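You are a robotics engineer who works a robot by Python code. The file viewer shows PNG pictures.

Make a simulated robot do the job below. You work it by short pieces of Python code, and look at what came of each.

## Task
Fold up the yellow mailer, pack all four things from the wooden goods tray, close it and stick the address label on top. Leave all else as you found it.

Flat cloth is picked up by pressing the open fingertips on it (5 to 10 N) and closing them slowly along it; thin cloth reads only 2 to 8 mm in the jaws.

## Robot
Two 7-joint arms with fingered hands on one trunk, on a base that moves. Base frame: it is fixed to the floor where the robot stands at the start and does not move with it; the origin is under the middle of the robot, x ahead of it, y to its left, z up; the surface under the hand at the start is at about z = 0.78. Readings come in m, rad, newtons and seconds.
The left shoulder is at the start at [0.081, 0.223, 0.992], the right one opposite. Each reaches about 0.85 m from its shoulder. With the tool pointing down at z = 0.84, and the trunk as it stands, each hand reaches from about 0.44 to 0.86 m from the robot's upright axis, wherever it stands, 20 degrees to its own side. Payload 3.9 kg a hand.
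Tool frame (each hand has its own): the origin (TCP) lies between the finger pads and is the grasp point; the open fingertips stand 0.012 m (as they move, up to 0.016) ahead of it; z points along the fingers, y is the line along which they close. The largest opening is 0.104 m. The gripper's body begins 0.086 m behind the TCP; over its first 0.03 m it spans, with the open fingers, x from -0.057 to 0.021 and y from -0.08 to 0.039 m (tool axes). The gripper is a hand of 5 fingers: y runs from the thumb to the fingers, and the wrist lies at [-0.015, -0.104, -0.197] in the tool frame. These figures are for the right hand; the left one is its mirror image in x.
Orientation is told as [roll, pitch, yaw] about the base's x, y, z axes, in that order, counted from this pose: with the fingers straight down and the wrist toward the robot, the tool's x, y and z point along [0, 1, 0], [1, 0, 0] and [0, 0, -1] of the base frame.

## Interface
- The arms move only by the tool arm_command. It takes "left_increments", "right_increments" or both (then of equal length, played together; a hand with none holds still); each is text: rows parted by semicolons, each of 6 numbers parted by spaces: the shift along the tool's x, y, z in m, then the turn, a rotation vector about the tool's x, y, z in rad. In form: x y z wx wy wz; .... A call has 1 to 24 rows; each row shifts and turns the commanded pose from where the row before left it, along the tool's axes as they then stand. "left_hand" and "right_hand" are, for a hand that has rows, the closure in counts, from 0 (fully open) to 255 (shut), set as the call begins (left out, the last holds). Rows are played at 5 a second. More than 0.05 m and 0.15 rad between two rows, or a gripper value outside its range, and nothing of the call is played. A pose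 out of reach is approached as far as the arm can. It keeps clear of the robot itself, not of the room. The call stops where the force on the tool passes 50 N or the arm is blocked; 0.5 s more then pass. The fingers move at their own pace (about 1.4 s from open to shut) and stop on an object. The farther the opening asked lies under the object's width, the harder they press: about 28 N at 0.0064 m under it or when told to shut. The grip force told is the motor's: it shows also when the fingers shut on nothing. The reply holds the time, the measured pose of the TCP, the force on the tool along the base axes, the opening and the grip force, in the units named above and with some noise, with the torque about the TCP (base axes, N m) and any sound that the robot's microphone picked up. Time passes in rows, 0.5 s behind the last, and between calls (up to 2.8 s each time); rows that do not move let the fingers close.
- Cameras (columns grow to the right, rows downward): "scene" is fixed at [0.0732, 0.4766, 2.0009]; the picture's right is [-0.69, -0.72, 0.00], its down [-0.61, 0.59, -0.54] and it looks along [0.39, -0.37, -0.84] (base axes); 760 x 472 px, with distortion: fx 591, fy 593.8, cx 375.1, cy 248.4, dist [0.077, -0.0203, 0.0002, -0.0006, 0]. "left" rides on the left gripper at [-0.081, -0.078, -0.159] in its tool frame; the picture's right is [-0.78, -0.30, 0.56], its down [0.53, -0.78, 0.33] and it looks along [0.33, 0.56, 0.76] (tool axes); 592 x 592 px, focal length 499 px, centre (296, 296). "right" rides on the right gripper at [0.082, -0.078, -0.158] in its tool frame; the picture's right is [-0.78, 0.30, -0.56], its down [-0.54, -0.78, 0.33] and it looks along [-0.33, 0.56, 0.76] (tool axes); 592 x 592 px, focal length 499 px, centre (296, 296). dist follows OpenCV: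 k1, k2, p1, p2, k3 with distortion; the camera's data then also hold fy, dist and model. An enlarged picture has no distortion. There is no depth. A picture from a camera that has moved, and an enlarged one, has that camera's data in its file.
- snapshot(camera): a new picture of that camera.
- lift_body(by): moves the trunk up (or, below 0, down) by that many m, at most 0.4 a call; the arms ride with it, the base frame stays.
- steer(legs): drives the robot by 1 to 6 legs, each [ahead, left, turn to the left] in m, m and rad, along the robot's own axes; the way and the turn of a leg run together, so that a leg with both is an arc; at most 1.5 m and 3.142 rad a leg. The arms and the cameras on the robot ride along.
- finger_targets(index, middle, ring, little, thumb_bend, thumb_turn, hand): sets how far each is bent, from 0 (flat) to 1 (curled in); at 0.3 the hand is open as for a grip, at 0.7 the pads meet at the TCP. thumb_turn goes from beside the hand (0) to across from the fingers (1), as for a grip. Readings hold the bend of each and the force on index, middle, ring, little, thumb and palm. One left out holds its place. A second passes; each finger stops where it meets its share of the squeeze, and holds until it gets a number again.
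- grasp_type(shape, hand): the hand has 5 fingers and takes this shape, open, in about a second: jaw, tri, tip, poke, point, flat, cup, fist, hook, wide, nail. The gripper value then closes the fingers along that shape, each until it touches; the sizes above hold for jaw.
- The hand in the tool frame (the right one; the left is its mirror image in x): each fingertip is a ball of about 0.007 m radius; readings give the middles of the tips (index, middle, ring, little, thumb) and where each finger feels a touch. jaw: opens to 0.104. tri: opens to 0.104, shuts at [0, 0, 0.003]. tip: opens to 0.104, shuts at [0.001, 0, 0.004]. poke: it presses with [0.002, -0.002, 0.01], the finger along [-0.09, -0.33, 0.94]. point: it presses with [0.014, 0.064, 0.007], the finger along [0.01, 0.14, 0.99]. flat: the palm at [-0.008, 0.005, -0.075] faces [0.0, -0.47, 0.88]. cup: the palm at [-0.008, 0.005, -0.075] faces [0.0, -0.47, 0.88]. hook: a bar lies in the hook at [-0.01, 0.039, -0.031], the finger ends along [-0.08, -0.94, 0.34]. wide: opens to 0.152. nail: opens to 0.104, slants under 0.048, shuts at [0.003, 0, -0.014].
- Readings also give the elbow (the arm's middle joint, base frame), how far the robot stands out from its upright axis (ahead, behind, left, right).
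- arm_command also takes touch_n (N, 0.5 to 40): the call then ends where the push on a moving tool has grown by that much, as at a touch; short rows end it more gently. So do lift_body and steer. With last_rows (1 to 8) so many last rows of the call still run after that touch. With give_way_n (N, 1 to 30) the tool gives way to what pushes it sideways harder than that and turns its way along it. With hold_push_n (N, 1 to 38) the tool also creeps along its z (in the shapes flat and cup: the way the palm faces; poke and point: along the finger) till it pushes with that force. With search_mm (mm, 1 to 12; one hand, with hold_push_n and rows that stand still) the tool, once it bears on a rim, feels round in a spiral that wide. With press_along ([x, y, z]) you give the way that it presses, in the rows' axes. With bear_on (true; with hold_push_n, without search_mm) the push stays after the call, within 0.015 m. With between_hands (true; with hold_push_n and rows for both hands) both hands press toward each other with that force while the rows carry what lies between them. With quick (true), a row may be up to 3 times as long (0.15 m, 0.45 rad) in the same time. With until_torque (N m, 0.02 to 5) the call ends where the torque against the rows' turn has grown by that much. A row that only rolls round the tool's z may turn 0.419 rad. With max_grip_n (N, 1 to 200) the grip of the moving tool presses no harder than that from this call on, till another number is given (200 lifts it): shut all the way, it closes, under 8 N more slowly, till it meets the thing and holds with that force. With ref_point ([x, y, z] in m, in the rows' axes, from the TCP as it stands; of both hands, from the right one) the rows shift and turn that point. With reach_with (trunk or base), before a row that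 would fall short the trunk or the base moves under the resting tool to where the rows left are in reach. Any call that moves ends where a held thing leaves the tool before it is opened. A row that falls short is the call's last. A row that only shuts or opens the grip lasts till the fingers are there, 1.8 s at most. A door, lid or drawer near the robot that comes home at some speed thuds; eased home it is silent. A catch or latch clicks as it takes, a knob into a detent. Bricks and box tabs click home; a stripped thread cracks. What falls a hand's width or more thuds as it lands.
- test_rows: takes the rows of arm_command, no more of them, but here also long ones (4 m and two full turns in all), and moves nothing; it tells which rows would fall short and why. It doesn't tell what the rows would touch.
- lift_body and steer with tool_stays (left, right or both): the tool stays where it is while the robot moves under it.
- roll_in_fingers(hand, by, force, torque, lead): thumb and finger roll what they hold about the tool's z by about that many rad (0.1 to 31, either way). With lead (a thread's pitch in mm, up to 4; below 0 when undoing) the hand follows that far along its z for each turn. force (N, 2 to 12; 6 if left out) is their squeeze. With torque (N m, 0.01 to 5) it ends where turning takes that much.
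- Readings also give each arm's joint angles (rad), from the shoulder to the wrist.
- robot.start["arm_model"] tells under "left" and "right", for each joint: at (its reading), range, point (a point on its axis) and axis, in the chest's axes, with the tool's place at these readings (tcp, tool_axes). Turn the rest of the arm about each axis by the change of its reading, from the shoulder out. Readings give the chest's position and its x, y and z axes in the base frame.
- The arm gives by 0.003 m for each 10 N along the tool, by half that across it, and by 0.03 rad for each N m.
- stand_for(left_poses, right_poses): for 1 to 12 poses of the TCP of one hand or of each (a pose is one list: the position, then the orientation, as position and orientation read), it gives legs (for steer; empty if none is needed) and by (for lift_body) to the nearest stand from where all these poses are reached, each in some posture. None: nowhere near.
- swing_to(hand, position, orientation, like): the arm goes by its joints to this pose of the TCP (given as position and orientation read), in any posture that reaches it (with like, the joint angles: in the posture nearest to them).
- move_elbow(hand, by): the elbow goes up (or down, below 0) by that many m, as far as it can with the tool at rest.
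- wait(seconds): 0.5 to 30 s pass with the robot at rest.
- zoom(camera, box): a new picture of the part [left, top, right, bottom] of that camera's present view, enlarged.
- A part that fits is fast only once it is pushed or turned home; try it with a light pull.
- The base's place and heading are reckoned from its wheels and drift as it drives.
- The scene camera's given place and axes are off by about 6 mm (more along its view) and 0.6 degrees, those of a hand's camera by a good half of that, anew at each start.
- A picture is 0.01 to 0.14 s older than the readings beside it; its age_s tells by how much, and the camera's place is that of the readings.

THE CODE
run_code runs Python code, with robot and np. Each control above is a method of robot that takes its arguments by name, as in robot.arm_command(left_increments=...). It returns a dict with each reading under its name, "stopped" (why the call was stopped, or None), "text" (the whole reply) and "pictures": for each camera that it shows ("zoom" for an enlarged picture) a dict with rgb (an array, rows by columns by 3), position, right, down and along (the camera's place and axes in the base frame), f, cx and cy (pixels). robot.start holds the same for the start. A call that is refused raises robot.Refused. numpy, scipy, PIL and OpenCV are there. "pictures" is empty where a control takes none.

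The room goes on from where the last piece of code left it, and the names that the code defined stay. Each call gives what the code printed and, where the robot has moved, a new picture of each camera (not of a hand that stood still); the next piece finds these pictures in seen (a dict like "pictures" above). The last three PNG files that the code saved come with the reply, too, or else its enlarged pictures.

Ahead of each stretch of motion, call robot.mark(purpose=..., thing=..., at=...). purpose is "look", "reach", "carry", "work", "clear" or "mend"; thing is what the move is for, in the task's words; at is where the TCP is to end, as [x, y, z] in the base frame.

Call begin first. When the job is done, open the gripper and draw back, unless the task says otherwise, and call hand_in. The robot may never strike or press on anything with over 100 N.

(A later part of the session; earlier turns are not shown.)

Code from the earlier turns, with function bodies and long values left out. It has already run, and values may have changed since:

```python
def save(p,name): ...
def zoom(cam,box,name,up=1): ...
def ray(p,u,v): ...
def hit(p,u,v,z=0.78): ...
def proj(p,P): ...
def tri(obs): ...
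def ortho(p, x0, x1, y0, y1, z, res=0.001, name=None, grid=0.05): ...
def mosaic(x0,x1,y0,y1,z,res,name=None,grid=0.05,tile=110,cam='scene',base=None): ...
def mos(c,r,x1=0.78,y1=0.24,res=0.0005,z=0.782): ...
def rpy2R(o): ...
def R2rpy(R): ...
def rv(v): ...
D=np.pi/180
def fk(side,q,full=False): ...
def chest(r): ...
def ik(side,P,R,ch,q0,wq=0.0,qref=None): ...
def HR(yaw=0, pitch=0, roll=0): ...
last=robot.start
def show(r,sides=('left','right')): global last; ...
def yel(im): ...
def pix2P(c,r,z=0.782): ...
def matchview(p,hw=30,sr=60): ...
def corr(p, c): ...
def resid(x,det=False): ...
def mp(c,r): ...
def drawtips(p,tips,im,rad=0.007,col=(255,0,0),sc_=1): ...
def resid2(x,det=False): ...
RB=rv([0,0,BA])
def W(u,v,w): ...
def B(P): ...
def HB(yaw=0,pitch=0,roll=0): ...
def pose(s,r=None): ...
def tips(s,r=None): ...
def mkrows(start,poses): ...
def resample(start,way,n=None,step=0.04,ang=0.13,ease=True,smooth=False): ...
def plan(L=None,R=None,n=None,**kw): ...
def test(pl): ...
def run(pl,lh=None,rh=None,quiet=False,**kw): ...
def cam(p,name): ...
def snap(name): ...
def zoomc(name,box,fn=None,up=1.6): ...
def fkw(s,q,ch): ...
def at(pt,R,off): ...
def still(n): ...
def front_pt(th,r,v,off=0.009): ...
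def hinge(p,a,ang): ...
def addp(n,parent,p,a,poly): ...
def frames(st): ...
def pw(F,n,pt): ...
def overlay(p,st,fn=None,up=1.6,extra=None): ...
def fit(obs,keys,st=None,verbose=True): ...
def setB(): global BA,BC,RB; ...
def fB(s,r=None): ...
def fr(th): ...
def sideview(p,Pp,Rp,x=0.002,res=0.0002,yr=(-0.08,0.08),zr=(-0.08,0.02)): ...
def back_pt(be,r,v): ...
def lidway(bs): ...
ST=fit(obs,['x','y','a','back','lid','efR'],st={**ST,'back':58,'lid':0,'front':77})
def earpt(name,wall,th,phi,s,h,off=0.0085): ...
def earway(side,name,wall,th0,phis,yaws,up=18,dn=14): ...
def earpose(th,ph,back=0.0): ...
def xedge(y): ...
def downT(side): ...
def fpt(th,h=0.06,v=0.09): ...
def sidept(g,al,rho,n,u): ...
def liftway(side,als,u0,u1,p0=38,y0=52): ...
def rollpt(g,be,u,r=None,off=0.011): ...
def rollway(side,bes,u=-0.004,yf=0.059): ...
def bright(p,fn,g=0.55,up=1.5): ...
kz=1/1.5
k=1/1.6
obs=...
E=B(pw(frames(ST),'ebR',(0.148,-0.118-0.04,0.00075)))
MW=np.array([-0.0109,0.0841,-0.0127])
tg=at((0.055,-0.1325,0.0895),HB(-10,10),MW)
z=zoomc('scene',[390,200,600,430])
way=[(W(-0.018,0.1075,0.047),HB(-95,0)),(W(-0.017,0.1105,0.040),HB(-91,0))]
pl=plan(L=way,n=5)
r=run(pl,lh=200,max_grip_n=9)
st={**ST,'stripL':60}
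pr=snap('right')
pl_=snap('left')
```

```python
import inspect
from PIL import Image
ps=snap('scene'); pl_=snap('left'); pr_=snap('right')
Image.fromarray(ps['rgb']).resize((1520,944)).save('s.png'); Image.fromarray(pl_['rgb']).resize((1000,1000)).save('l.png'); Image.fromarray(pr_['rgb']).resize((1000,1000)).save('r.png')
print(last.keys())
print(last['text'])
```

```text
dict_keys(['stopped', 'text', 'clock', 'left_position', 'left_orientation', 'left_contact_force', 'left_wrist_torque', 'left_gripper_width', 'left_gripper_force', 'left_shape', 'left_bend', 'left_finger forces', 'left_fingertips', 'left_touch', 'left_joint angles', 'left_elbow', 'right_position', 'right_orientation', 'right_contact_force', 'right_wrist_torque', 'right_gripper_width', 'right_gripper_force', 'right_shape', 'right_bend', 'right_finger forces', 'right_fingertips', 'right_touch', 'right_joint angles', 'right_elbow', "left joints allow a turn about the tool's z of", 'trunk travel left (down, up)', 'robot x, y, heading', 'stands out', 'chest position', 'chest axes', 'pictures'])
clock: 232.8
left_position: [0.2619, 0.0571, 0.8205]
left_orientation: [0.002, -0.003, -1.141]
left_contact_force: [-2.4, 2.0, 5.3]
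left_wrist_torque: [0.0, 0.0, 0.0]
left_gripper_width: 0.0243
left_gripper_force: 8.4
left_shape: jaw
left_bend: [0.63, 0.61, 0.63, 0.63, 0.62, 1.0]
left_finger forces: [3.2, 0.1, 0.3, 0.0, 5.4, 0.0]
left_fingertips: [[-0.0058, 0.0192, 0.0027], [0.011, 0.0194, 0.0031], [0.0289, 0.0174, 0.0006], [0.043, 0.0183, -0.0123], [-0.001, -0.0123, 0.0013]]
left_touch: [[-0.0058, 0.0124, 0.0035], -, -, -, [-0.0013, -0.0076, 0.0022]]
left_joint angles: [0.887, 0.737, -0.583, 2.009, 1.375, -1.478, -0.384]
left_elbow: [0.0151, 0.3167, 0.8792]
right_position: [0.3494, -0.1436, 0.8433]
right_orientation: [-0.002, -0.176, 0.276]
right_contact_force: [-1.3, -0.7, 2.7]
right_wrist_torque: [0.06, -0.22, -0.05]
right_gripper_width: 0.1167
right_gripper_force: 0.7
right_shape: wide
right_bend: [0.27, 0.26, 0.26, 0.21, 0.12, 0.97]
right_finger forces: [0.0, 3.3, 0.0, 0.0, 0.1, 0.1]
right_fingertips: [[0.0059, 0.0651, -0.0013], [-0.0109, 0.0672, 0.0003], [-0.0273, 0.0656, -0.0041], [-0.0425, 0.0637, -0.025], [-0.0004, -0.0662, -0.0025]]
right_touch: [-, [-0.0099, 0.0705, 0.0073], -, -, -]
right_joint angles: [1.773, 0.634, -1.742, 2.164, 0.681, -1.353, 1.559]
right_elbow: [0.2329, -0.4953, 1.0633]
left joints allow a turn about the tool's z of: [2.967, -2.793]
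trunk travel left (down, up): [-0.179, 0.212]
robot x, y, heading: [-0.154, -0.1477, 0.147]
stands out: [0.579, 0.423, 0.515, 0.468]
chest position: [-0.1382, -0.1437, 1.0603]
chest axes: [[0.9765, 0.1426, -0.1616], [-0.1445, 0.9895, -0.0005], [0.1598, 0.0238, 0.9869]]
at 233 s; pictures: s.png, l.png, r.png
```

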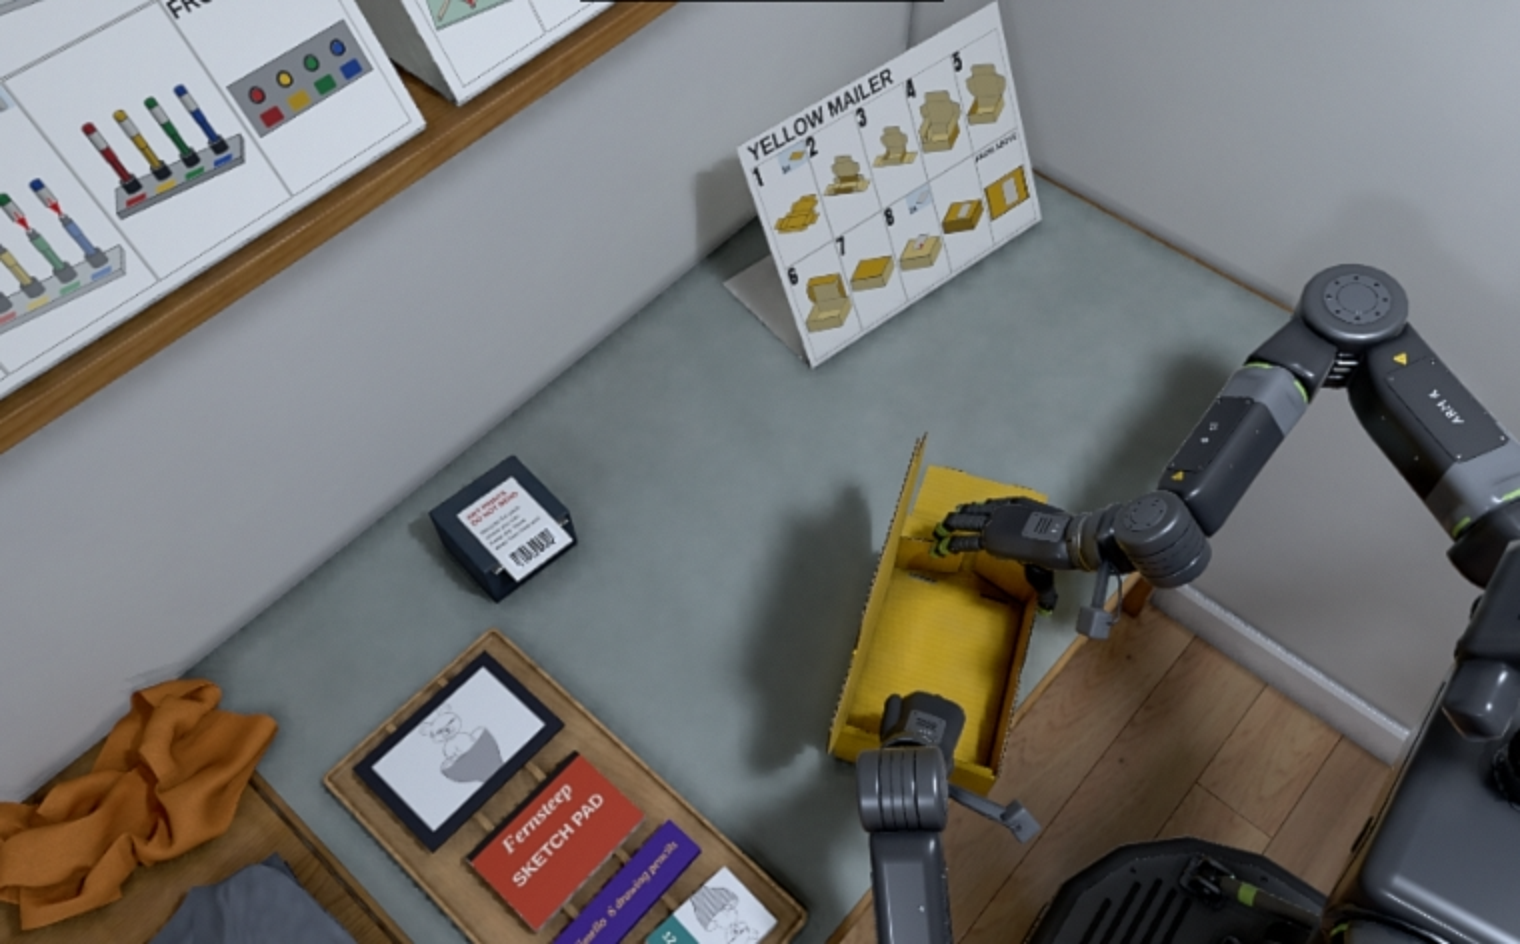

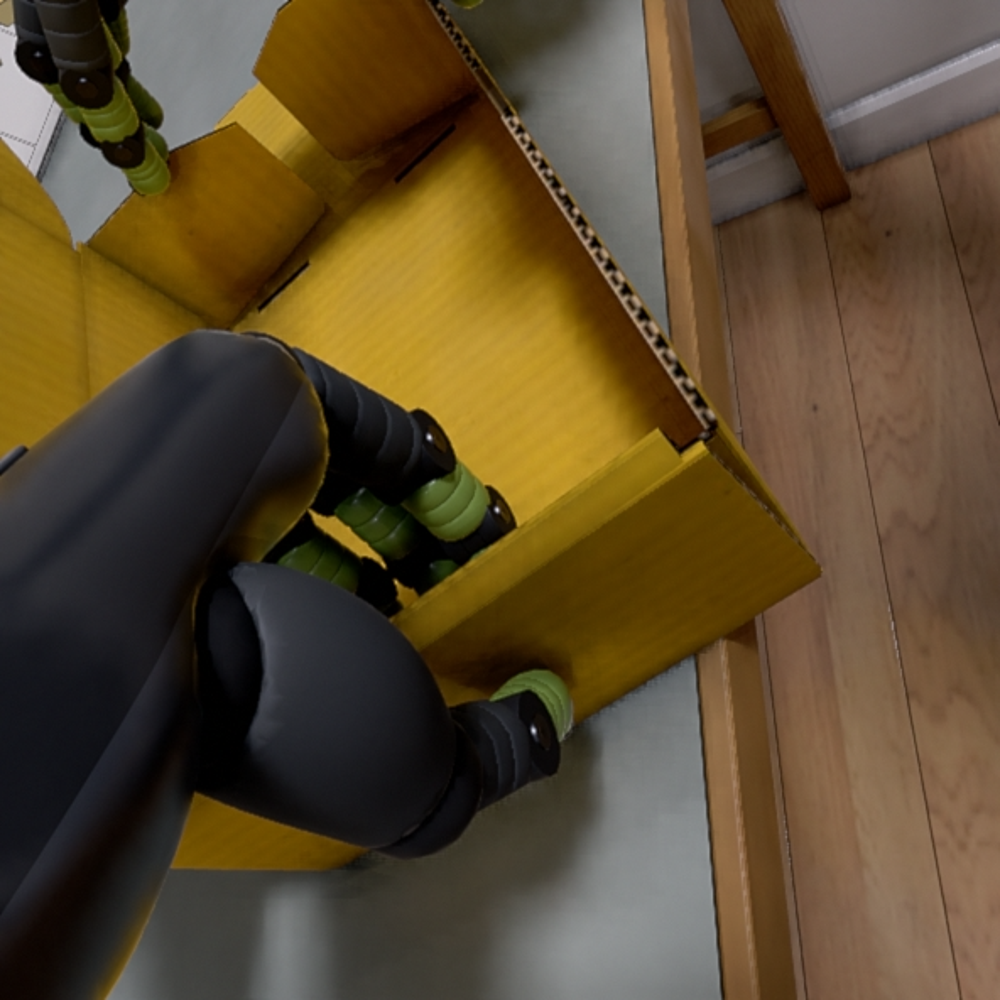

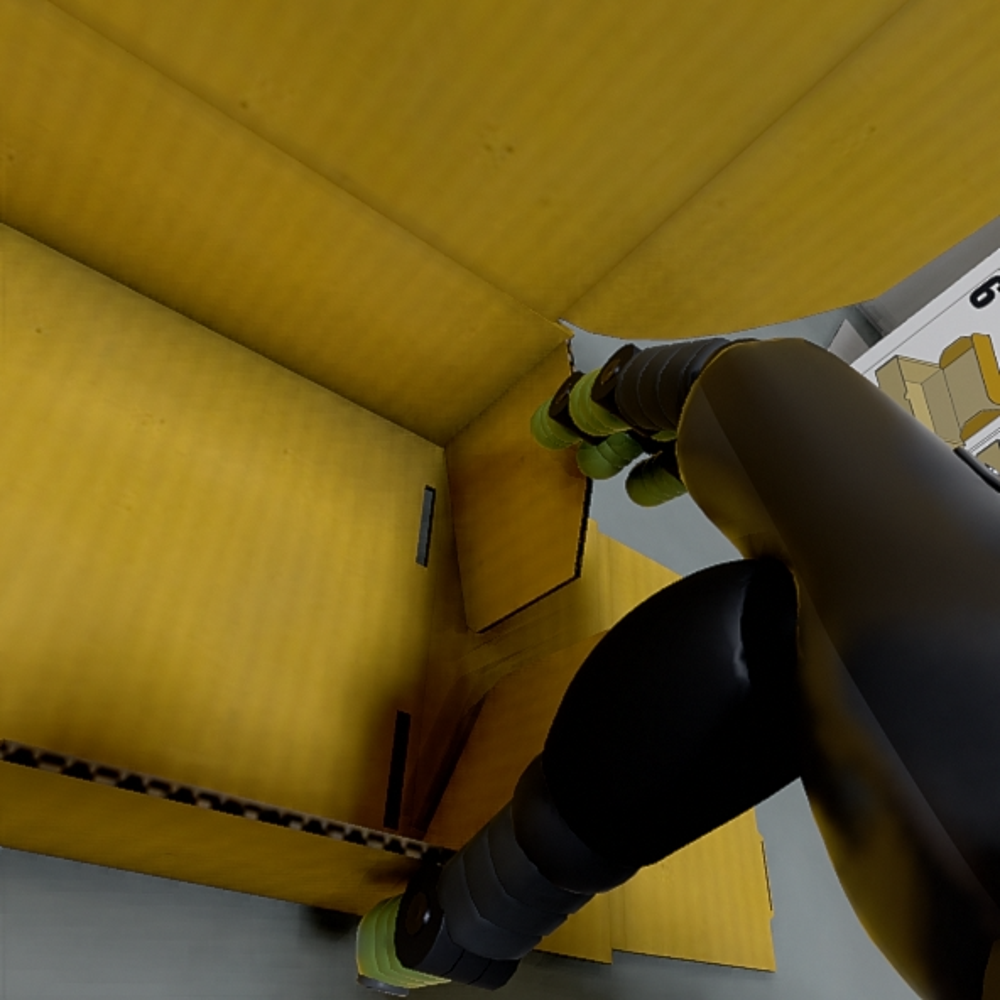

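```python
print(B(tips('left')))
tg=(W(-0.0165,0.1165,0.040),HB(-91,0))
robot.mark(purpose='work',thing='left inner wall of the yellow mailer: press it out against the ears',at=[float(x) for x in tg[0]])
pl=plan(L=[tg],n=5)
r=run(pl,lh=255,max_grip_n=25)
print(fB('left'),fB('right'),last['left_gripper_force']); print(B(tips('left')))
```

```text
[[-0.0226  0.0913  0.0388]
 [-0.0058  0.0908  0.0385]
 [ 0.0122  0.0926  0.041 ]
 [ 0.0262  0.0915  0.0539]
 [-0.0173  0.1227  0.0402]]
STOPPED: stopped in row 3 (right hand): the held thing left the tool; the commanded pose is now the measured one
  >> left joints allow a turn about the tool's z of : [2.967, -2.793]
  >> stopped in row 3 (right hand) : the held thing left the tool; the commanded pose is now the measured one
left t=233.9 P [0.2614 0.0583 0.8191] rpy [  0.   -0.2 -65.5] F [-0.3, 0.4, 1.4] w 0.0167 ff [11.5, 4.0, 2.3, 0.0, 19.1, 0.0]
   left B [-0.0164  0.1117  0.0401] err mm [ 2.1 -4.3  0.1] deg 0.2 q [ 0.88  0.74 -0.58  2.01  1.38 -1.48 -0.39] elbow [0.013, 0.3169, 0.88]
[-0.1  0.5  1.4] [ 0.4 -0.8  1.3] 24.7
[[-0.021   0.0956  0.0363]
 [-0.006   0.0956  0.0372]
 [ 0.0111  0.0955  0.0401]
 [ 0.026   0.0952  0.0524]
 [-0.0166  0.1197  0.039 ]]
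at 234 s; pictures: scene, left
```

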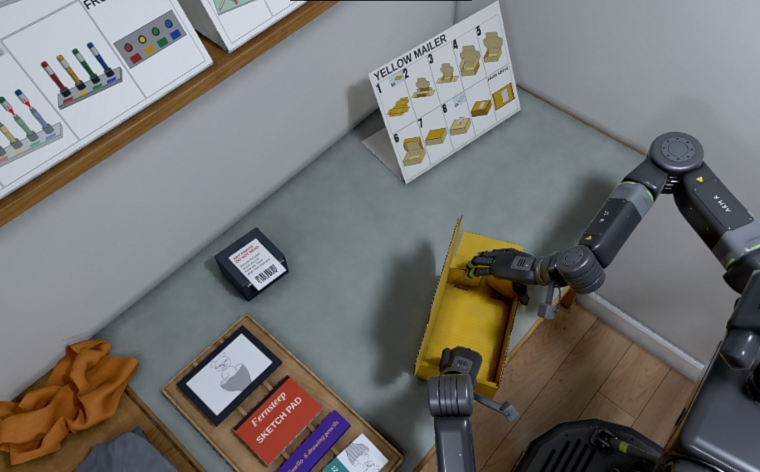

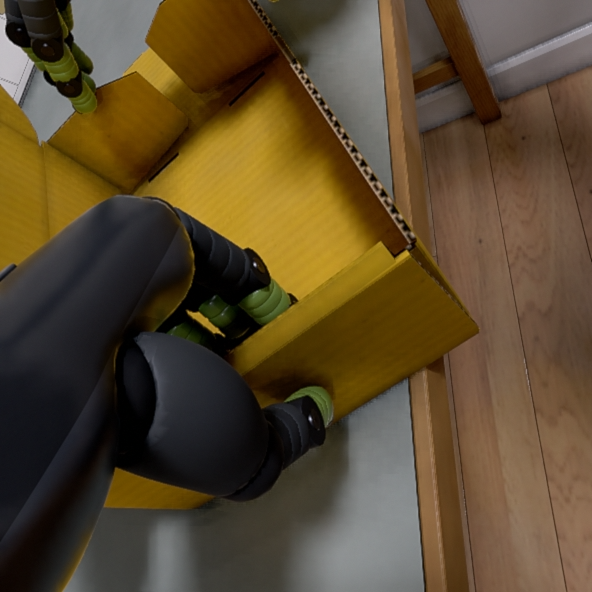

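```python
pl_=snap('left'); pr_=snap('right')
overlay(pl_,{**ST,'stripL':75,'innerL':100},'l.png',up=1.8); overlay(pr_,ST,'r.png',up=1.8)
pz=zoomc('scene',[390,200,570,420],'s.png',up=1.6)
print(last['text'][:1500])
```

```text
clock: 233.9
left_position: [0.2614, 0.0583, 0.8191]
left_orientation: [0.0, -0.003, -1.143]
left_contact_force: [-0.3, 0.4, 1.4]
left_wrist_torque: [-0.04, 0.03, -0.09]
left_gripper_width: 0.0167
left_gripper_force: 24.7
left_shape: jaw
left_bend: [0.64, 0.64, 0.65, 0.65, 0.66, 1.0]
left_finger forces: [11.5, 4.0, 2.3, 0.0, 19.1, 0.0]
left_fingertips: [[-0.0043, 0.0162, 0.0038], [0.0107, 0.0159, 0.0029], [0.0278, 0.0157, 0.0], [0.0427, 0.0158, -0.0123], [-0.0003, -0.008, 0.0011]]
left_touch: [[-0.0048, 0.012, 0.0042], [0.0108, 0.0115, 0.0034], [0.0273, 0.0089, 0.0002], -, [-0.0002, -0.0042, 0.0011]]
left_joint angles: [0.883, 0.742, -0.581, 2.012, 1.381, -1.48, -0.387]
left_elbow: [0.013, 0.3169, 0.88]
right_position: [0.3494, -0.1434, 0.8423]
right_orientation: [-0.003, -0.179, 0.277]
right_contact_force: [0.7, -0.5, 1.3]
right_wrist_torque: [0.01, -0.08, 0.0]
right_gripper_width: 0.1185
right_gripper_force: 0.0
right_shape: wide
right_bend: [0.27, 0.26, 0.26, 0.21, 0.06, 0.97]
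right_finger forces: [0.1, 0.9, 0.1, 0.0, 0.0, 0.0]
right_fingertips: [[0.0059, 0.0651, -0.0013], [-0.0109, 0.0672, 0.0003], [-0.0273, 0.0656, -0.0041], [-0.0425, 0.0637, -0.025], [0.0, -0.0676, -0.0026]]
right_touch: [-, [-0.0096, 0.0698, 0.007], -, -, -]
right_joint angles: [1.773, 0.634, -1.742, 2.168, 0.677, -1.356, 1.559]
right_elbow: [0.2329, -0.4953, 1.0633]
left joints allow a turn about the tool's z of: [2.967, -2.793]
trunk travel left (down, up): [-0.179, 0.213]
robot x, y, heading: [-0.15
at 234 s; pictures: l.png, r.png, s.png
```

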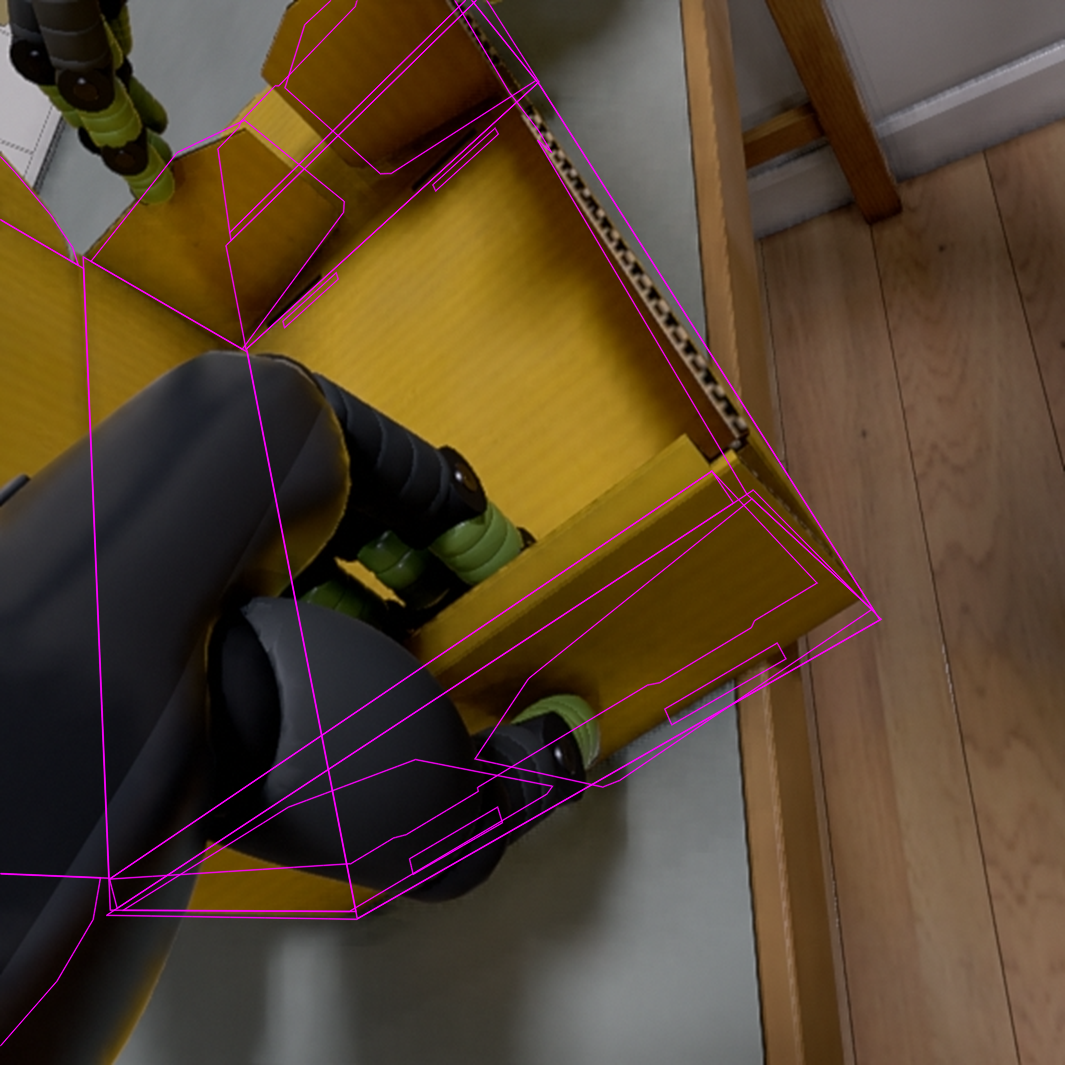

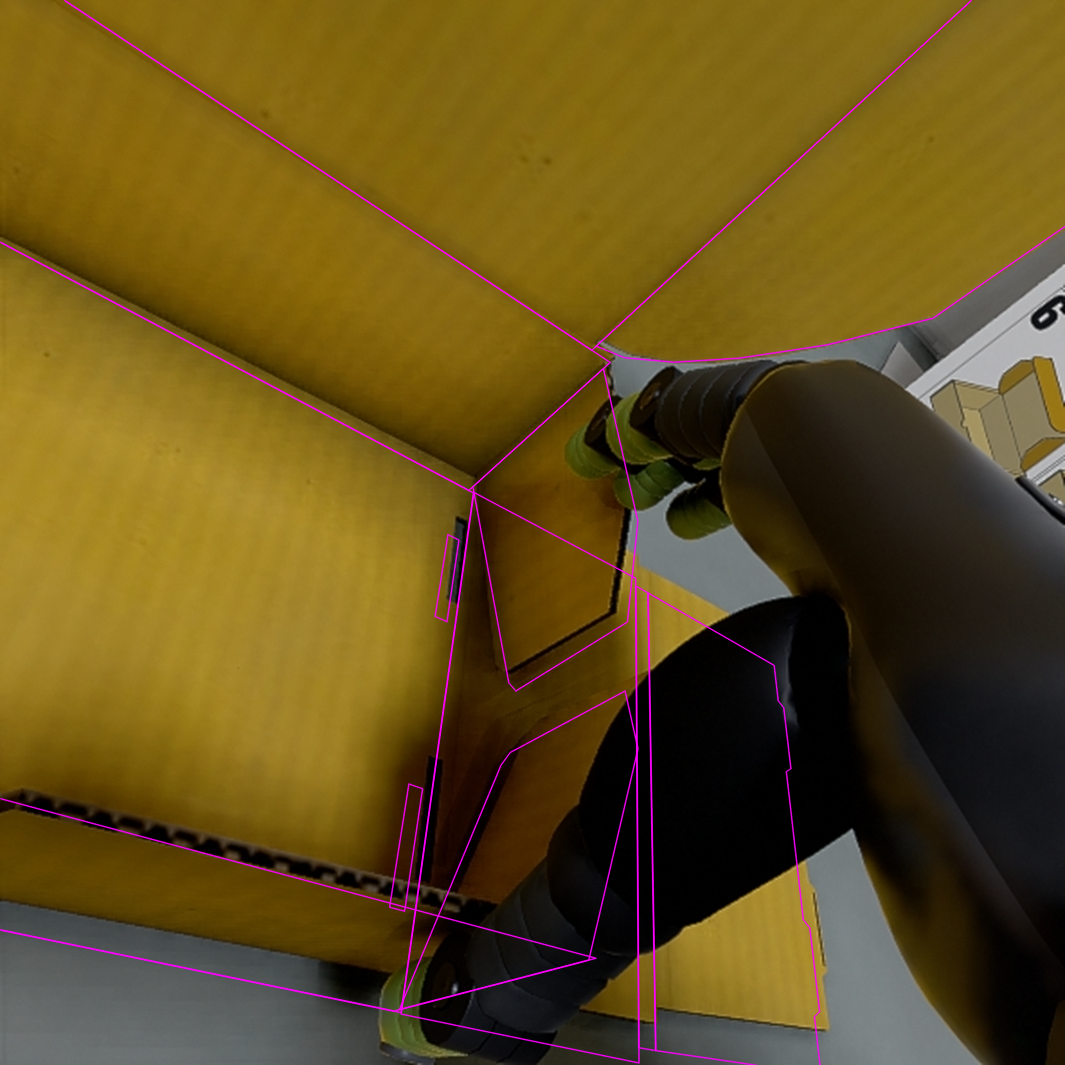

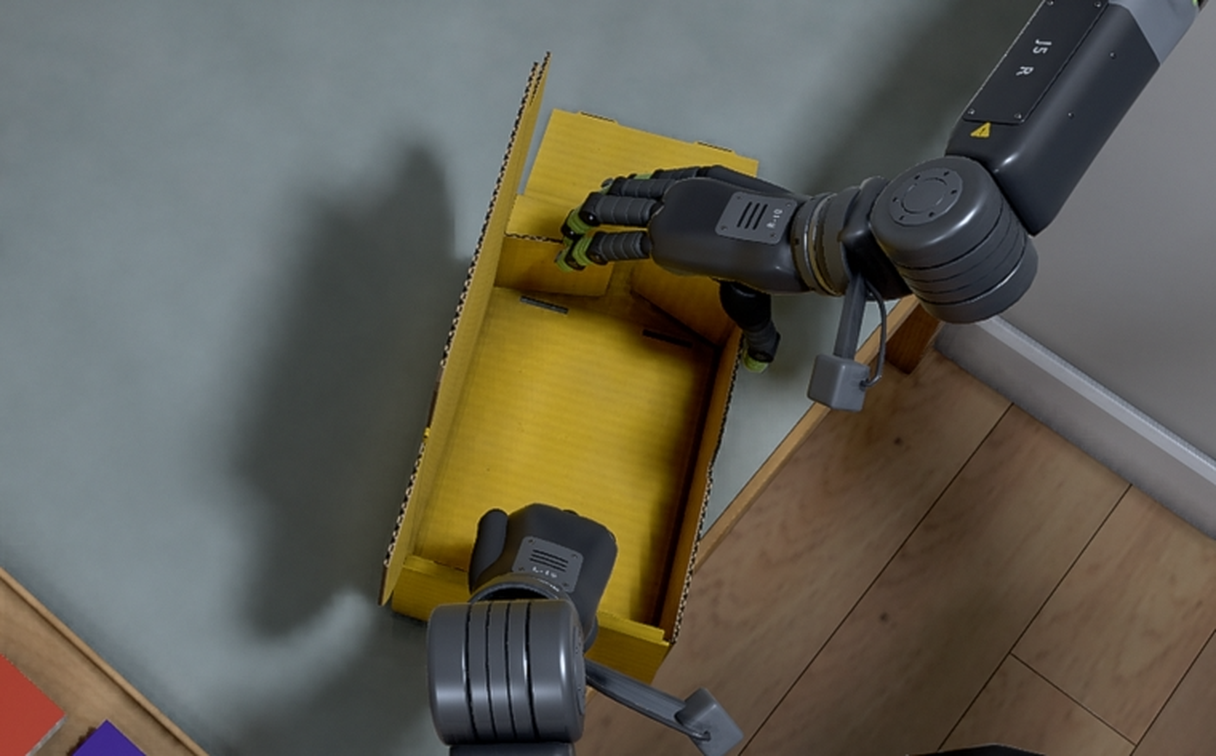

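```python
z1=zoomc('left',[330,190,500,360],'l.png',up=1.8)
z2=zoomc('right',[200,180,400,560],'r.png',up=1.8)
print(z1['rgb'].shape,z2['rgb'].shape)
```

```text
(592, 592, 3) (592, 592, 3)
at 234 s; pictures: l.png, r.png
```

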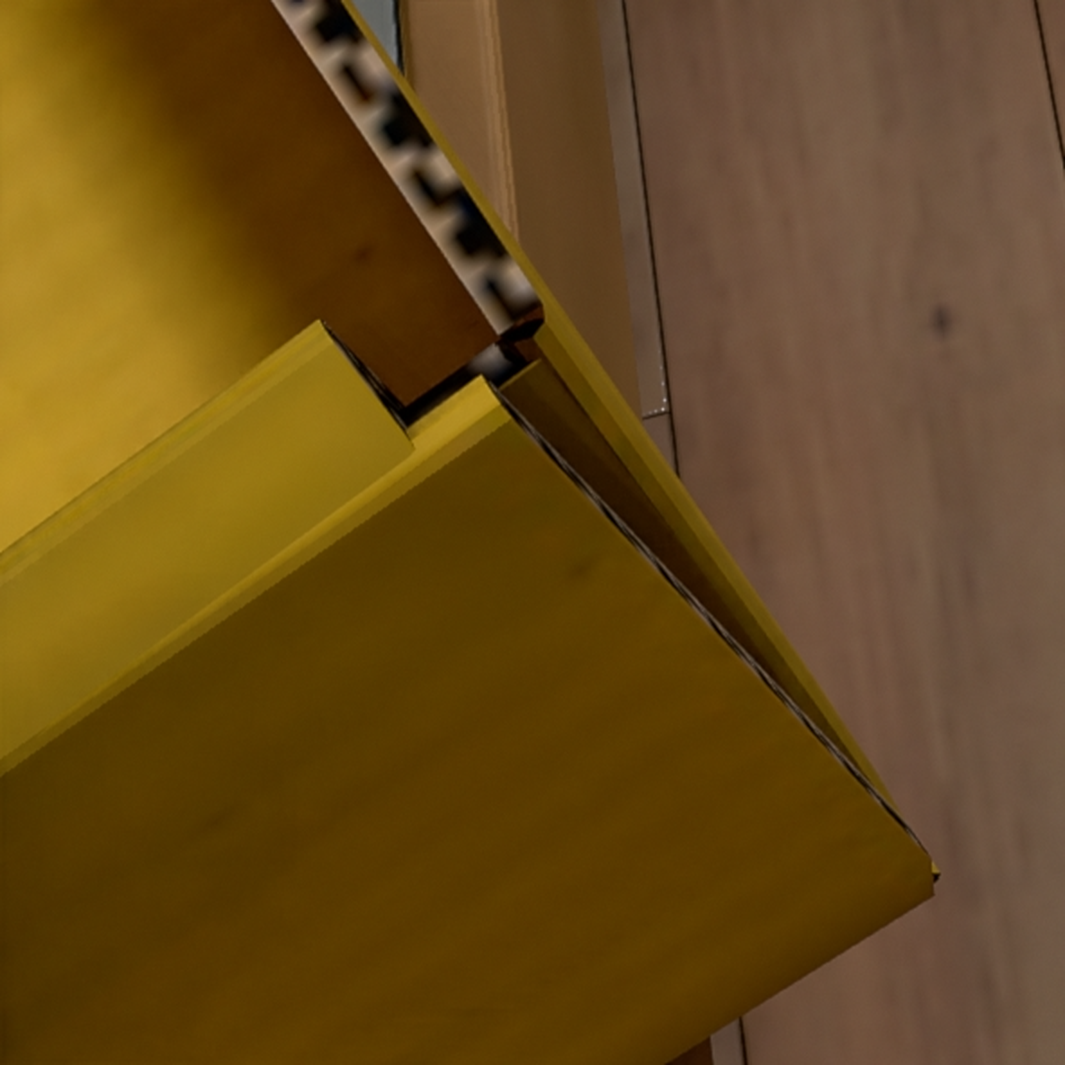

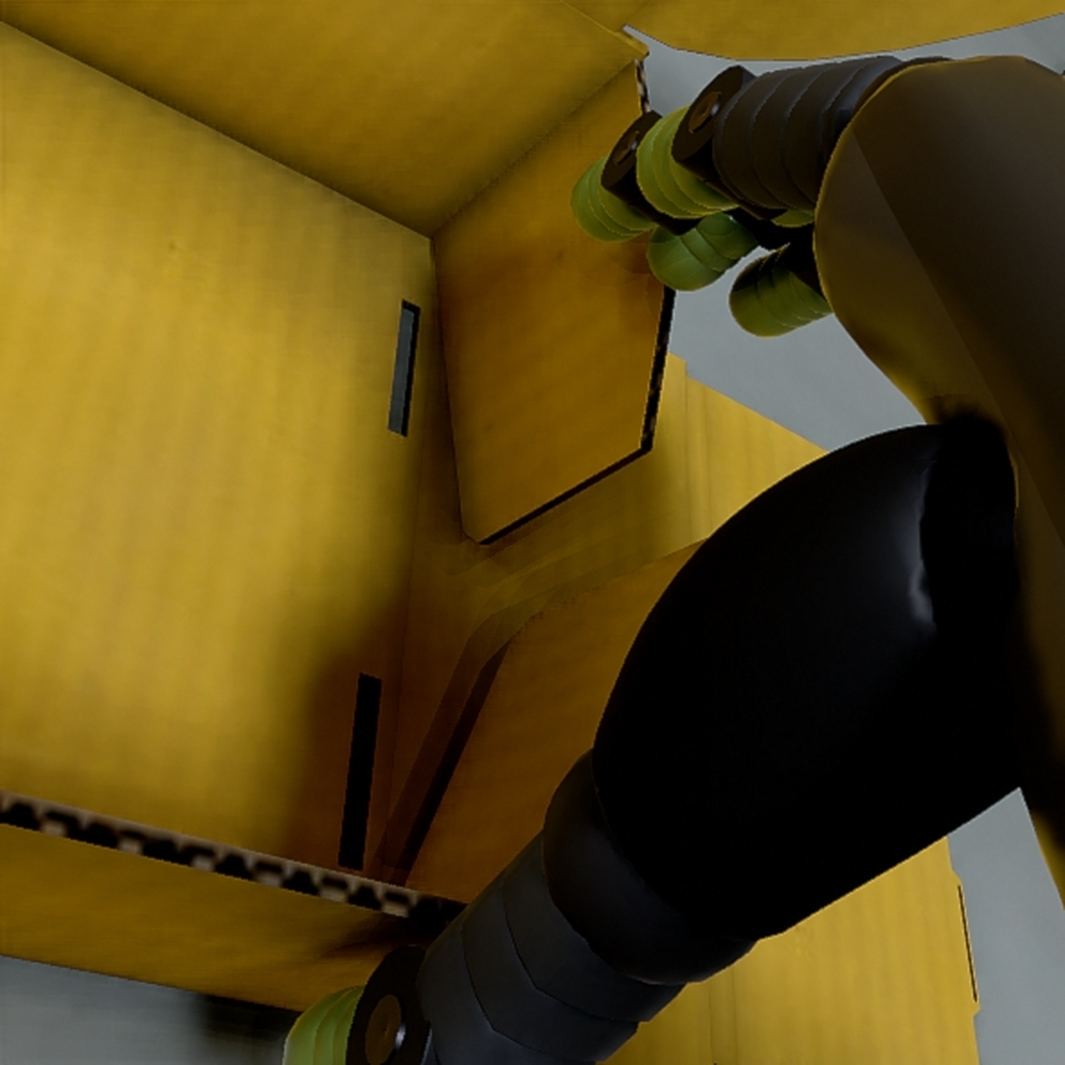

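```python
U=1.8
obs=[(z1,'sideL',(-0.0803,0.1215,0.0),(932/U,885/U)),(z1,'sideL',(-0.0803,0.195,0.0),(505/U,405/U)),
     (z1,'stripL',(-0.0765,0.2013,0.0),(328/U,330/U)),(z1,'stripL',(-0.0767,0.1955,0.0),(412/U,440/U)),
     (z2,'floor',(0.058,-0.1127),(402/U,299/U)),(z2,'floor',(0.0265,-0.1127),(388/U,431/U)),(z2,'floor',(-0.0265,-0.1127),(359/U,673/U)),(z2,'floor',(-0.058,-0.1127),(338/U,866/U)),
     (z1,'front',(-0.152,0.118,0.0),(540/U,308/U))]
st=fit(obs,['x','y','a','sideL','stripL','front'])
st2=fit(obs,['x','y','a','sideL','stripL','front','tu'])
print(B([st['x'],st['y'],0.779]))
overlay(z1,{**st,'innerL':105},'l.png',up=1.8)
```

```text
{'x': 0.3301, 'y': -0.0378, 'a': 27.6258, 'sideL': 90.0718, 'stripL': 49.588, 'front': 87.8025} res mm [ 0.7 -0.6 -0.4  0.4  0.   0.2 -0.1 -0.3  0.2  0.4  0.3 -1.1  0.5  1.   0.6 -0.5  0.9  1.3]
{'x': 0.3303, 'y': -0.0377, 'a': 27.6835, 'sideL': 88.9929, 'stripL': 50.7991, 'front': 87.7276, 'tu': 0.4747} res mm [ 0.4 -0.9 -0.4  0.5 -0.1  0.3 -0.2 -0.2 -0.3  0.6 -0.2 -0.9  0.1  1.1  0.2 -0.6  0.3  0.4]
[ 0.0043 -0.0046  0.    ]
at 234 s; pictures: l.png
```

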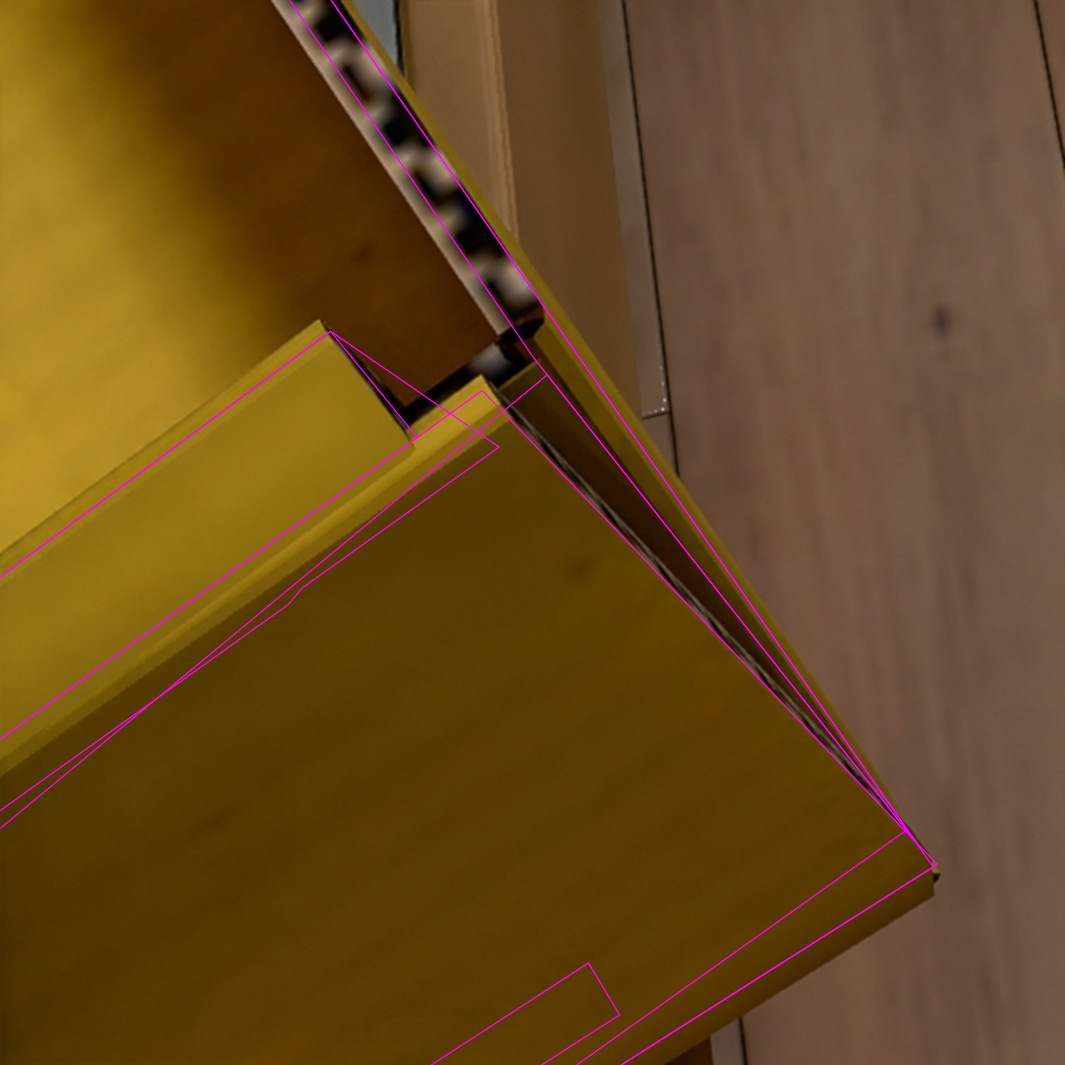

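```python
ST.update(st); setB()
print(B(pose('left')[0]),B(tips('left')),B(tips('right')))
tg=(W(-0.014,0.1145,0.021),HB(-90.5,0))
robot.mark(purpose='work',thing='left inner wall of the yellow mailer: press its foot out against the ears',at=[float(x) for x in tg[0]])
p0=pose('left')
pl=plan(L=[tg],n=6); pl['left']=[p0]+pl['left']
r=run(pl,lh=195,max_grip_n=9)
print(fB('left'),fB('right'),last['left_gripper_force']); print(B(tips('left')),last['left_touch'])
```

```text
[-0.0164  0.117   0.0401] [[-0.0215  0.101   0.0363]
 [-0.0065  0.1005  0.0372]
 [ 0.0105  0.0998  0.0401]
 [ 0.0254  0.0989  0.0524]
 [-0.0162  0.125   0.039 ]] [[ 0.0318 -0.1097  0.0762]
 [ 0.0306 -0.1267  0.075 ]
 [ 0.025  -0.1422  0.0791]
 [ 0.0164 -0.1559  0.0994]
 [-0.0975 -0.0889  0.0538]]
  >> left joints allow a turn about the tool's z of : [2.967, -1.571]
left t=236.5 P [0.2648 0.0574 0.8003] rpy [ -0.1  -0.2 -63. ] F [1.3, -0.6, 1.7] w 0.0246 ff [0.8, 0.9, 0.0, 0.0, 0.1, 0.0]
   left B [-0.0138  0.1146  0.0213] err mm [0.1 0.2 0.3] deg 0.3 q [ 0.84  0.74 -0.59  2.01  1.32 -1.43 -0.37] elbow [0.0059, 0.3181, 0.8694]
[ 0.9 -1.1  1.7] [ 0.8 -0.3  0.7] 0.1
[[-0.0203  0.095   0.0175]
 [-0.0032  0.0947  0.0173]
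 [ 0.013   0.0951  0.0216]
 [ 0.028   0.0924  0.0326]
 [-0.0133  0.1359  0.018 ]] [[-0.0062, 0.0143, 0.0051], [0.0104, 0.0144, 0.006], None, None, None]
at 236 s; pictures: scene, left
```

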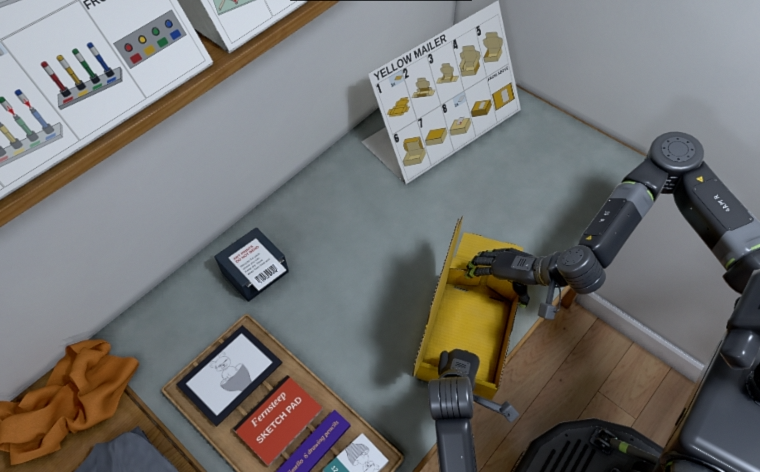

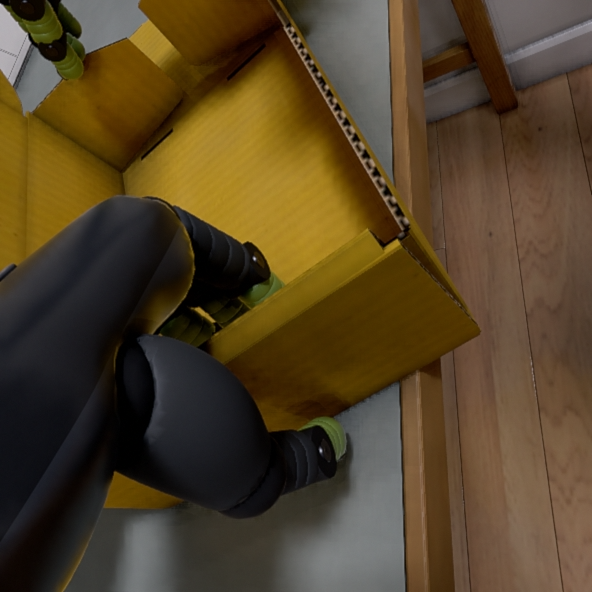

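```python
tg=(W(-0.014,0.118,0.021),HB(-90.5,0))
pl=plan(L=[tg],n=4); pl['left']+= [tg]*3
r=run(pl,lh=255,max_grip_n=200)
print(fB('left'),fB('right'),last['left_gripper_force']); print(B(tips('left')),last['left_touch'])
```

```text
>> left joints allow a turn about the tool's z of : [2.967, -1.571]
left t=238.1 P [0.263  0.0602 0.7991] rpy [  0.1   0.5 -62.8] F [-1.3, 0.1, 0.3] w 0.0141 ff [12.3, 5.6, 2.5, 1.0, 21.3, 0.0]
   left B [-0.0141  0.1179  0.0201] err mm [-0.  -0.1 -0.9] deg 0.5 q [ 0.84  0.75 -0.6   2.01  1.32 -1.44 -0.37] elbow [0.0048, 0.3187, 0.8712]
[ 0.  -0.3  0.2] [0.2 0.  0.3] 27.8
[[-0.0198  0.1059  0.0171]
 [-0.0031  0.1046  0.0167]
 [ 0.0125  0.1047  0.0211]
 [ 0.029   0.1051  0.0321]
 [-0.0137  0.124   0.0202]] [[-0.0056, 0.0073, 0.0029], [0.0102, 0.0074, 0.004], [0.0272, 0.0078, -0.0009], [0.0429, 0.0066, -0.0118], [-0.0003, -0.0006, 0.0011]]
at 238 s; pictures: scene, left
```

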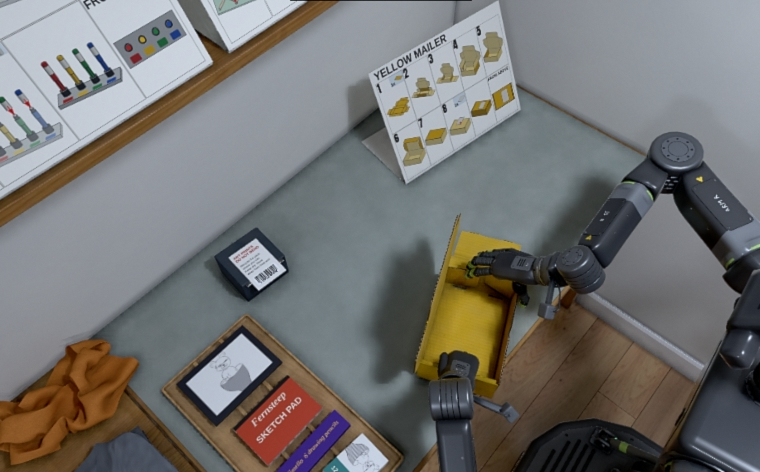

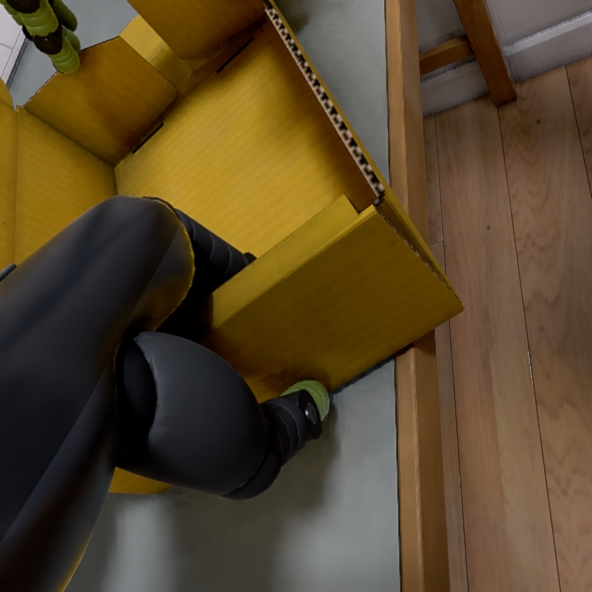

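```python
z1=zoomc('left',[310,160,480,330],'l.png',up=1.8)
z2=zoomc('right',[200,180,400,560],'r.png',up=1.8)
pz=zoomc('scene',[400,330,520,410],'s.png',up=1.6)
```

```text
at 238 s; pictures: l.png, r.png, s.png
```

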